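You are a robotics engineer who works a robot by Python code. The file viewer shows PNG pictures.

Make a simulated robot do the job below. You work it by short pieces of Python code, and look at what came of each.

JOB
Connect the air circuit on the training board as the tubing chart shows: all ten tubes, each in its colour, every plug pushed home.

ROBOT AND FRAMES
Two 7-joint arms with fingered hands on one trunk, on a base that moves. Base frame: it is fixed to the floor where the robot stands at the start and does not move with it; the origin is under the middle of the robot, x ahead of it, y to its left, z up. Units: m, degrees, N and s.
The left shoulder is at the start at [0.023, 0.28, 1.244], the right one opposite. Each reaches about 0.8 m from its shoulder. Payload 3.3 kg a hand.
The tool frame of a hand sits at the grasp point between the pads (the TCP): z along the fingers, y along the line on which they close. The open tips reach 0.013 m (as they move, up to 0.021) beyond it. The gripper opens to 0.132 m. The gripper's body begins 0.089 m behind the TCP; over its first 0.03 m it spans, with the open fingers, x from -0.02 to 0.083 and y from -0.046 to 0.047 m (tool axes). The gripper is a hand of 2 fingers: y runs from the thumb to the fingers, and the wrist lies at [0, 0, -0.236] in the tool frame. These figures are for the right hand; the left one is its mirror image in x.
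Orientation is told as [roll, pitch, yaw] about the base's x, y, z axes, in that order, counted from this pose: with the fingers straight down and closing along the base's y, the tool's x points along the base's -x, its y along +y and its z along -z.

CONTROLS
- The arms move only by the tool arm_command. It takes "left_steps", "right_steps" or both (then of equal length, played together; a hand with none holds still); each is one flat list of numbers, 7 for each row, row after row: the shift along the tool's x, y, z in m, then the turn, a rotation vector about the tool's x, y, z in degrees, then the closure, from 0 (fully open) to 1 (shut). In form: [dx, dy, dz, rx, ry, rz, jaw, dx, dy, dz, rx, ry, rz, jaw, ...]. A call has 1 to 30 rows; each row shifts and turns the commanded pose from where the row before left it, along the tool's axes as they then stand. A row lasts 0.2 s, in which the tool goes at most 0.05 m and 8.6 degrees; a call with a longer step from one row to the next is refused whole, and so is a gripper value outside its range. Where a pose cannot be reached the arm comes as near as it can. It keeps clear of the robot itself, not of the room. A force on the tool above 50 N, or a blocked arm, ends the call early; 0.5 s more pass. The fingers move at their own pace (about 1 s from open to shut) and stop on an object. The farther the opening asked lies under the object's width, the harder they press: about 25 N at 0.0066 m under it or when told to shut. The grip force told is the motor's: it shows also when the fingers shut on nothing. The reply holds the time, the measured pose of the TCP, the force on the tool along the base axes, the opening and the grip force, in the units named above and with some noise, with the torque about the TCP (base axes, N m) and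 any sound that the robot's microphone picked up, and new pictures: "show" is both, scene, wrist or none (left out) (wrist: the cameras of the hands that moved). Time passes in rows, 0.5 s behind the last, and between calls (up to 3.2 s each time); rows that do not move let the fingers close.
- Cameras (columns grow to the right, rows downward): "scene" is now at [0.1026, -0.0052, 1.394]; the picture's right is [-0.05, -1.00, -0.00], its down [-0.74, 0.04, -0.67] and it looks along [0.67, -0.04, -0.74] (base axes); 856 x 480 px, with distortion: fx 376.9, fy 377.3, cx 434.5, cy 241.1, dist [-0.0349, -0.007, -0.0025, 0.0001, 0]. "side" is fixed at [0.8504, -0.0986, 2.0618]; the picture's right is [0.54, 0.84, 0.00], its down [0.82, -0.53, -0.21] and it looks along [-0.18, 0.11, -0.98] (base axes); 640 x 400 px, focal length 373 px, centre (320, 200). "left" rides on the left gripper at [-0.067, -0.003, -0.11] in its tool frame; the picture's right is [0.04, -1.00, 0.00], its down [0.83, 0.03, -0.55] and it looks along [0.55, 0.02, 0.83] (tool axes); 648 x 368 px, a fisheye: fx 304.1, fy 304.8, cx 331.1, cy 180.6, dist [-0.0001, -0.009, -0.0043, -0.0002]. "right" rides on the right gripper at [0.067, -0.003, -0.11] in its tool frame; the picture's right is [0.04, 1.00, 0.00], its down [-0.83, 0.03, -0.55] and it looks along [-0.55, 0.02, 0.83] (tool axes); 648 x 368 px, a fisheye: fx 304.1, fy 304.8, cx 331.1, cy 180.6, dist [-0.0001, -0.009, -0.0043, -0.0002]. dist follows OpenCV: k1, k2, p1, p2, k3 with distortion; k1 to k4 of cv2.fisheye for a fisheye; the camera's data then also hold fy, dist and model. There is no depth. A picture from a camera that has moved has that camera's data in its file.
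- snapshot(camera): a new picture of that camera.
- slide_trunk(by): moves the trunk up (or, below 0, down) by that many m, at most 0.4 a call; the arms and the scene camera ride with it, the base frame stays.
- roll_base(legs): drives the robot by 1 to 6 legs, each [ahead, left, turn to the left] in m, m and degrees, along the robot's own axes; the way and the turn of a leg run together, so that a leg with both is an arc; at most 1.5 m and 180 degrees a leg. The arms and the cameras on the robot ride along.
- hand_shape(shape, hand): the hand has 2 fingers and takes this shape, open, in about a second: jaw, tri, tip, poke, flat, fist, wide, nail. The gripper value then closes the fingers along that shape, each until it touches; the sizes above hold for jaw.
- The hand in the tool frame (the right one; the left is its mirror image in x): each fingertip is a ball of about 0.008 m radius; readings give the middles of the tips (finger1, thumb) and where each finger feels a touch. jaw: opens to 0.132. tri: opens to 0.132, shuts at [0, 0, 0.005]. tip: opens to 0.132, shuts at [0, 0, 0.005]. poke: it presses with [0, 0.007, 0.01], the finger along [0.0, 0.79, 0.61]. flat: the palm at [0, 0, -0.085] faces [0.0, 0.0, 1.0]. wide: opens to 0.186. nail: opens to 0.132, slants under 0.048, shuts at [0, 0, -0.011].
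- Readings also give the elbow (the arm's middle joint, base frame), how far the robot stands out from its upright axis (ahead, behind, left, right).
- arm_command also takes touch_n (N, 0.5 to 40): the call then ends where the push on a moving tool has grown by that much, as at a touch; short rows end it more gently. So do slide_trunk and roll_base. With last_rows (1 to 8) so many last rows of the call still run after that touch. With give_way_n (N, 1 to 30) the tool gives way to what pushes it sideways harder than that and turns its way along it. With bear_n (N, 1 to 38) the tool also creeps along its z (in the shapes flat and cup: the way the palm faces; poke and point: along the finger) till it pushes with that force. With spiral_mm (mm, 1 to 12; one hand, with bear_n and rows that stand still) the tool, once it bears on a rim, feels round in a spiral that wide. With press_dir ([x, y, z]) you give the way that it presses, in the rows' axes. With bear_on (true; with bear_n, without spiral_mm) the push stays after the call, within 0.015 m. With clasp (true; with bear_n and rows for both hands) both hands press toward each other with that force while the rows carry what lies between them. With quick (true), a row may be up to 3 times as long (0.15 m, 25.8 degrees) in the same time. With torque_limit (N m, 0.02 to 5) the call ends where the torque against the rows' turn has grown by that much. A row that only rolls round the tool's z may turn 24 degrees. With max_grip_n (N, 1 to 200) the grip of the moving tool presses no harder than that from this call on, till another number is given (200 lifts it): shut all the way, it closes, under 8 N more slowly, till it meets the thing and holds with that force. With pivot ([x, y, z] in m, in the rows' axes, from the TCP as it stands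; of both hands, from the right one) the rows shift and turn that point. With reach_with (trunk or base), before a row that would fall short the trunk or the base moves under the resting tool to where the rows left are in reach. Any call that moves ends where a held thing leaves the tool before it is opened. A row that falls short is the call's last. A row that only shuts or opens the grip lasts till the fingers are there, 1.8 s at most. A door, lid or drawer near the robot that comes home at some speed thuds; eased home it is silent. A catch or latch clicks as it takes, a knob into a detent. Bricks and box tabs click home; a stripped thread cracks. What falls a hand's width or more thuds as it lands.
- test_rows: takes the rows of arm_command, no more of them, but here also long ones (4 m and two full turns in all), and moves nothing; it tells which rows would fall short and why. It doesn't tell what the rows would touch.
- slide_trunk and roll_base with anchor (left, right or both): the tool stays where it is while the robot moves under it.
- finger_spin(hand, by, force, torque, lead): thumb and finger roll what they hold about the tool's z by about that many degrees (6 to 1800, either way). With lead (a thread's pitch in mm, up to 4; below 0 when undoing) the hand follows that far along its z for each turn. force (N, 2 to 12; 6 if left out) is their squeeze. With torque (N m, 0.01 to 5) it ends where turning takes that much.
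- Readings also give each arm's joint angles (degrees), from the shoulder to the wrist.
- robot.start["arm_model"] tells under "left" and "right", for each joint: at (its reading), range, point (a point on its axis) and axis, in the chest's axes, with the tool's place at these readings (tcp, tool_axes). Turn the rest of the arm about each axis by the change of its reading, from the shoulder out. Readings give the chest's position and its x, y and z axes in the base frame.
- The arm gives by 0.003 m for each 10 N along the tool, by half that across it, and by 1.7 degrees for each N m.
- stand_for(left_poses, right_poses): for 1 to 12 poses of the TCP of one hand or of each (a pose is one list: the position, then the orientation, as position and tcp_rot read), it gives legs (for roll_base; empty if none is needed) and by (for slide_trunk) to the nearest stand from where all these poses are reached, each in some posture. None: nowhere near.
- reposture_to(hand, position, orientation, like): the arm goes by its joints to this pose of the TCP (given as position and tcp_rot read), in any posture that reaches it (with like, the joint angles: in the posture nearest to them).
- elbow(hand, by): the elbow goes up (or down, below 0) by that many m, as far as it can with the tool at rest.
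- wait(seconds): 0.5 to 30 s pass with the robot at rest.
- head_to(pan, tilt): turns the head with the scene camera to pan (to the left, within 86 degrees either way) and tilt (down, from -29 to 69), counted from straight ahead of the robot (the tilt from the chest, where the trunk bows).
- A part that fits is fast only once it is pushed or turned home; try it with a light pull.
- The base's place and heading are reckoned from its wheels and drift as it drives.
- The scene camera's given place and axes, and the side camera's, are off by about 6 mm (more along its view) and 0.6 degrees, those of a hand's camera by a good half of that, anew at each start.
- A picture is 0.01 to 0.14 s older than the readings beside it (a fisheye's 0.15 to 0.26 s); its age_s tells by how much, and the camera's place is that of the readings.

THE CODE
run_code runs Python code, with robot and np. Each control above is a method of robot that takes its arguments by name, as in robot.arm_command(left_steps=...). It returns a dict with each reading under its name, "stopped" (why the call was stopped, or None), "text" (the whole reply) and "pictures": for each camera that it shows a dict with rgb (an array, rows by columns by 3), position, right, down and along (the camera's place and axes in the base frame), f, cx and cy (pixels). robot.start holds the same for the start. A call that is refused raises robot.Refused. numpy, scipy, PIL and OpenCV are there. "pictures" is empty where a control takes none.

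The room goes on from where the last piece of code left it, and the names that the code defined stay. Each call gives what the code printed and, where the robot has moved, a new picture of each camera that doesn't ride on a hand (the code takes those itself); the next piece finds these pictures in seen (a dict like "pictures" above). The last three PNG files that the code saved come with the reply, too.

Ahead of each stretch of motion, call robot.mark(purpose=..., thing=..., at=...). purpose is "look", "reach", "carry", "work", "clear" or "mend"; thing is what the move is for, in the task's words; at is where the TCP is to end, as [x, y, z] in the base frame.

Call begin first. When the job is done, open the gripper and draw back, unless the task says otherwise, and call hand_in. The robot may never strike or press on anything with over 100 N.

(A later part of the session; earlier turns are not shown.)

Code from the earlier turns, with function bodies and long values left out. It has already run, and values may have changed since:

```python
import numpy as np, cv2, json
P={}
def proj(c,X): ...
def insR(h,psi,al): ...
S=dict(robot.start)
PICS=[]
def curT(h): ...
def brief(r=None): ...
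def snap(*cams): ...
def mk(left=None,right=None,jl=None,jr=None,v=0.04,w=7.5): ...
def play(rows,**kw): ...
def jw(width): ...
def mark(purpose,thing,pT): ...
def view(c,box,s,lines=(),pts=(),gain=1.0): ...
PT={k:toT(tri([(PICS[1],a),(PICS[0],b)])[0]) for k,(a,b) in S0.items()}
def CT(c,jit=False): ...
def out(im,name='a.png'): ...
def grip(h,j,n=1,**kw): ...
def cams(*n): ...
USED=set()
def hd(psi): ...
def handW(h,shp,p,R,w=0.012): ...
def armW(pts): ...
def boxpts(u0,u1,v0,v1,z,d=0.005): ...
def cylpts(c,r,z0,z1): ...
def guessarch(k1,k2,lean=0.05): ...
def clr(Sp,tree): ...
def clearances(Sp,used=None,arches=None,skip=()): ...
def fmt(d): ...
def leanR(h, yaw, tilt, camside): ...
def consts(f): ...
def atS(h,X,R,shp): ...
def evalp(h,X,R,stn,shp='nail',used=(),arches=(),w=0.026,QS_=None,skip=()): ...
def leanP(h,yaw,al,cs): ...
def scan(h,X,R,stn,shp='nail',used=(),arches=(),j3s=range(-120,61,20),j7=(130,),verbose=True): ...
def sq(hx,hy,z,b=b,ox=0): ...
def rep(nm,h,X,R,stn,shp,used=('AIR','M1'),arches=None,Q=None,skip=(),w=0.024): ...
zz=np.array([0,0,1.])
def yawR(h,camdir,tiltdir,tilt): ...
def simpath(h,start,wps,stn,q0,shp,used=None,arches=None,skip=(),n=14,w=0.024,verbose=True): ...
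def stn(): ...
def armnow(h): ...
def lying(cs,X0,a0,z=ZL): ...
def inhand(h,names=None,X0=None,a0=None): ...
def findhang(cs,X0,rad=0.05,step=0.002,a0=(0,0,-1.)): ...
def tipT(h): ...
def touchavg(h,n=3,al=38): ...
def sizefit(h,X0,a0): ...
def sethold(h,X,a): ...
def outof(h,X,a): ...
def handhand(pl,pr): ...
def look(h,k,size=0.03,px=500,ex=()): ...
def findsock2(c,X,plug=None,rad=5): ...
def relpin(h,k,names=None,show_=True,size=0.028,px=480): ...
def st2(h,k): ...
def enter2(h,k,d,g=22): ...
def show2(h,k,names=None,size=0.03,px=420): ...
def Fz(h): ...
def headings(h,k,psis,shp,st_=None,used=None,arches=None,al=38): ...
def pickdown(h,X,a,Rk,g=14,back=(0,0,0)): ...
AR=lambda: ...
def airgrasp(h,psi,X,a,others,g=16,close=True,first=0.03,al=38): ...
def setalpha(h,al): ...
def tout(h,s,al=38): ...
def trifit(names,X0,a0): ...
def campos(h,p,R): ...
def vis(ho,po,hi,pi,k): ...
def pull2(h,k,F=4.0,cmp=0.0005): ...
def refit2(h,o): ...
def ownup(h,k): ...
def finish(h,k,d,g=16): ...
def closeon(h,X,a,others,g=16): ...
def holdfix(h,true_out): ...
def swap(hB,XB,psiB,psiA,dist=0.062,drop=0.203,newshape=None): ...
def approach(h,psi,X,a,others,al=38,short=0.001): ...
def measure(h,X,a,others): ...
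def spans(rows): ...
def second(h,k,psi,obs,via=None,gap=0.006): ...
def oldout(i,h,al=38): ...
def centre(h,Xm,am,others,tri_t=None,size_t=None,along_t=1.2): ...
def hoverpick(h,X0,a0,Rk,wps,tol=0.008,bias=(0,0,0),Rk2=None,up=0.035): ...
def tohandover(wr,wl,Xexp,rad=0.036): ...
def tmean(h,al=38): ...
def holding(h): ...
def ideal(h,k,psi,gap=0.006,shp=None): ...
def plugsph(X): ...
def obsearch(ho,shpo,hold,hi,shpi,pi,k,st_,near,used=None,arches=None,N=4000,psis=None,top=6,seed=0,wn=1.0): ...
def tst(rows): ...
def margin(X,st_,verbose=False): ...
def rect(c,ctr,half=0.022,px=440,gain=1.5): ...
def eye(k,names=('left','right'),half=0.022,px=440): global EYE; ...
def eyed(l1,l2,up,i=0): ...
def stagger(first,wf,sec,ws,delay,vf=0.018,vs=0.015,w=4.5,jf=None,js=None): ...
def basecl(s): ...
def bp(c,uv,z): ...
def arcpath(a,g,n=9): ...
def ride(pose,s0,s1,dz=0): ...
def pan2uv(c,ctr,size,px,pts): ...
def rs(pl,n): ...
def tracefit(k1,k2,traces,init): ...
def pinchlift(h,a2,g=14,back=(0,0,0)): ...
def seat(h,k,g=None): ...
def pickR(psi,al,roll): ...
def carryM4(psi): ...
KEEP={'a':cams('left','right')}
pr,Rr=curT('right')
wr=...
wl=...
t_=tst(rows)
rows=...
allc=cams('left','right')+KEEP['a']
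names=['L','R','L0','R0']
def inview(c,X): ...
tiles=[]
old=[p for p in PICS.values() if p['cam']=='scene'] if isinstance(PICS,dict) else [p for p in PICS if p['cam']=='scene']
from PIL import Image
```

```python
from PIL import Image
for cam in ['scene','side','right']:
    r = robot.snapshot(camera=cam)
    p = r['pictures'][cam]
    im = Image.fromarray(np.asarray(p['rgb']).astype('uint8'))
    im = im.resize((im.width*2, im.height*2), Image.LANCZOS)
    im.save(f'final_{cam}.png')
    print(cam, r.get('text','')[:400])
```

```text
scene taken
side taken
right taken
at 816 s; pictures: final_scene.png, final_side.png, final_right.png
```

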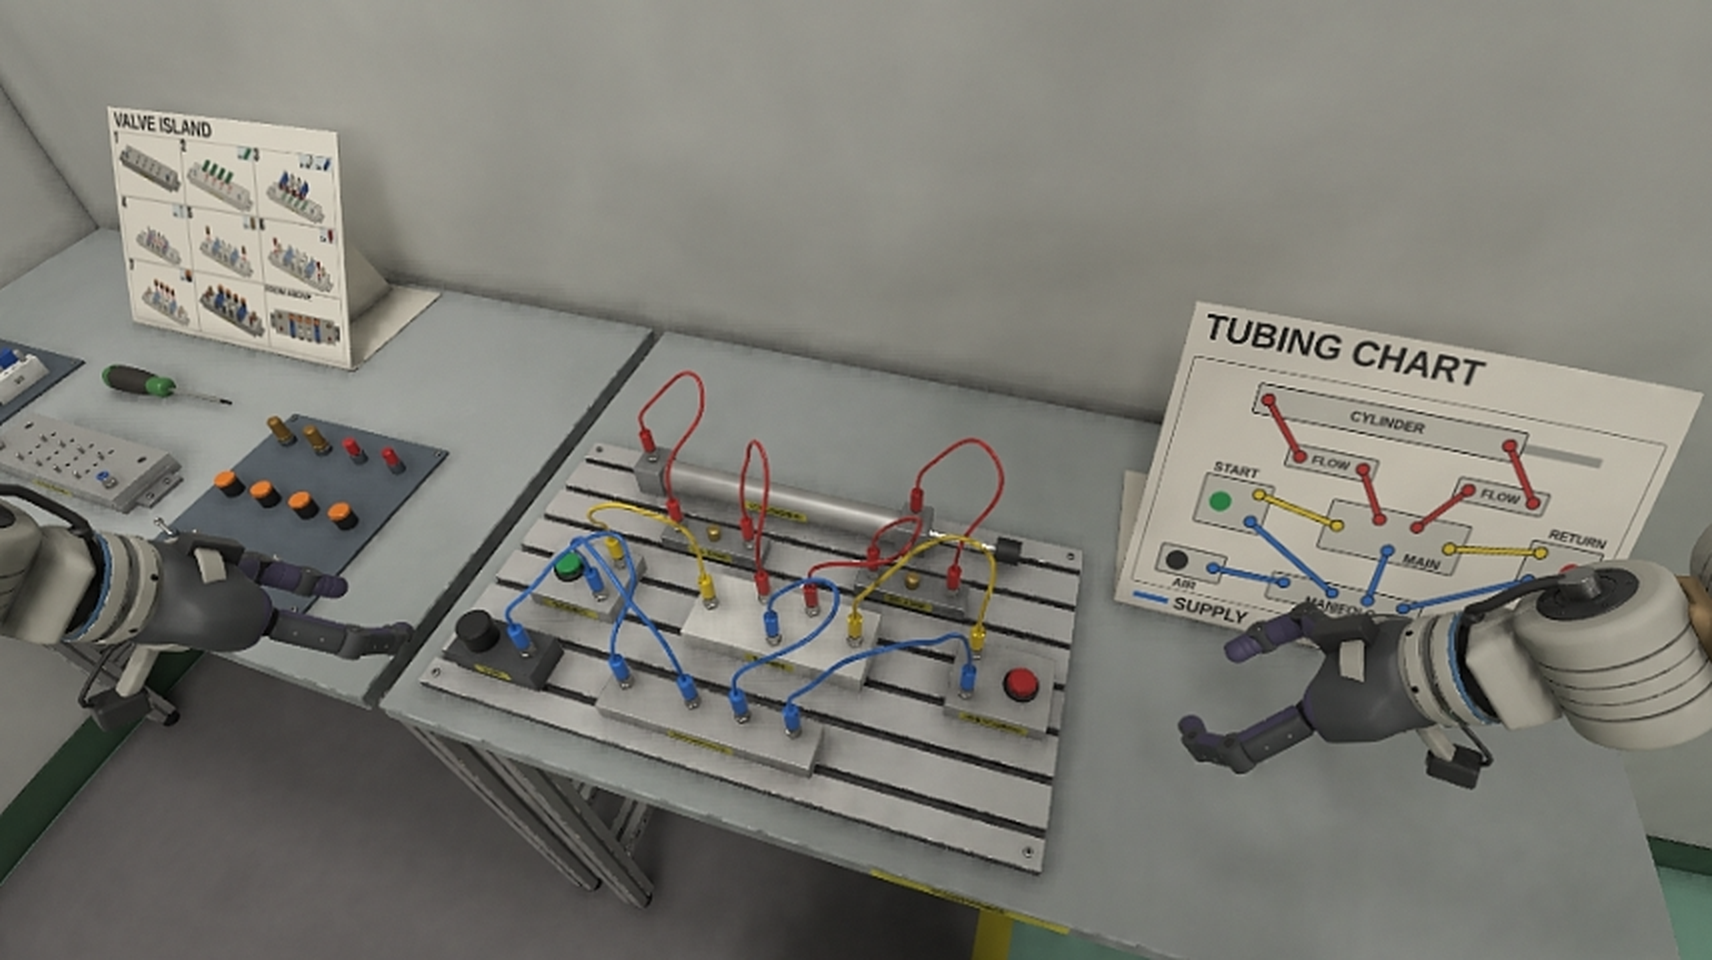

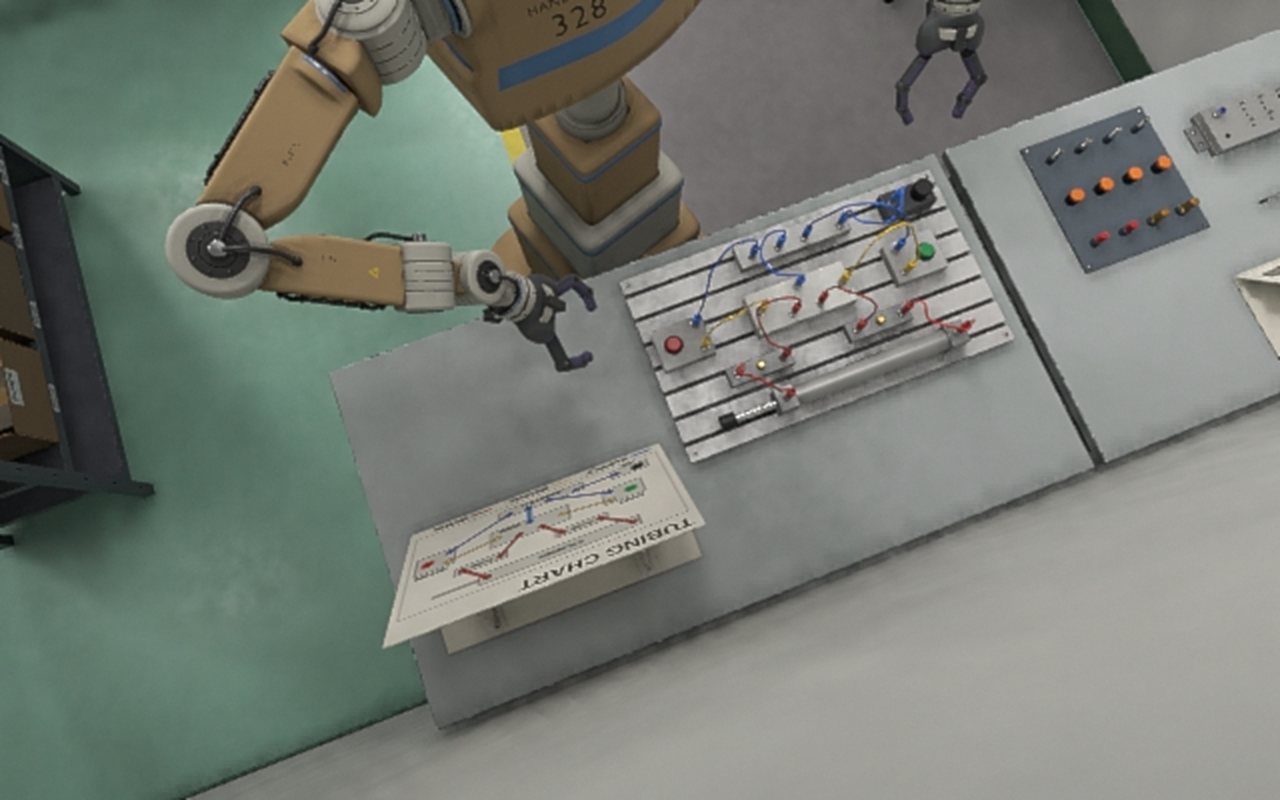

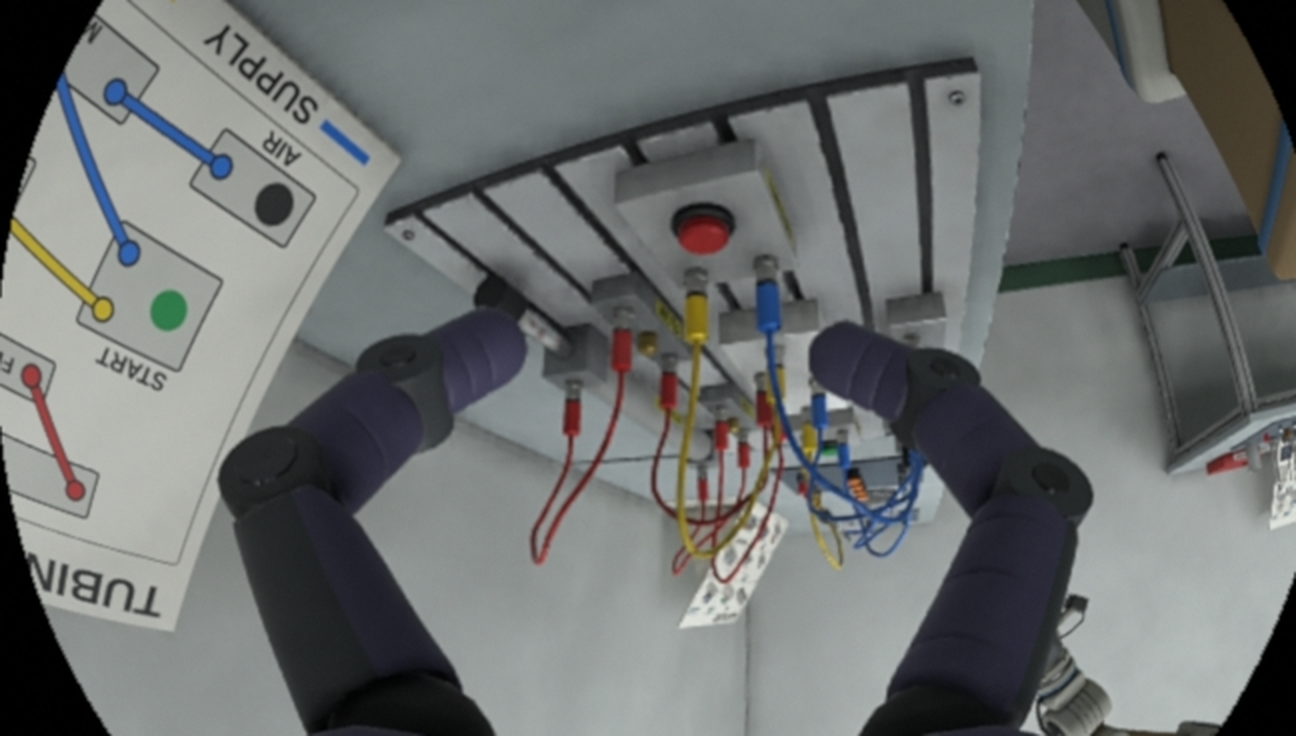

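Request:
hand_in()

```text
Handed in.
```

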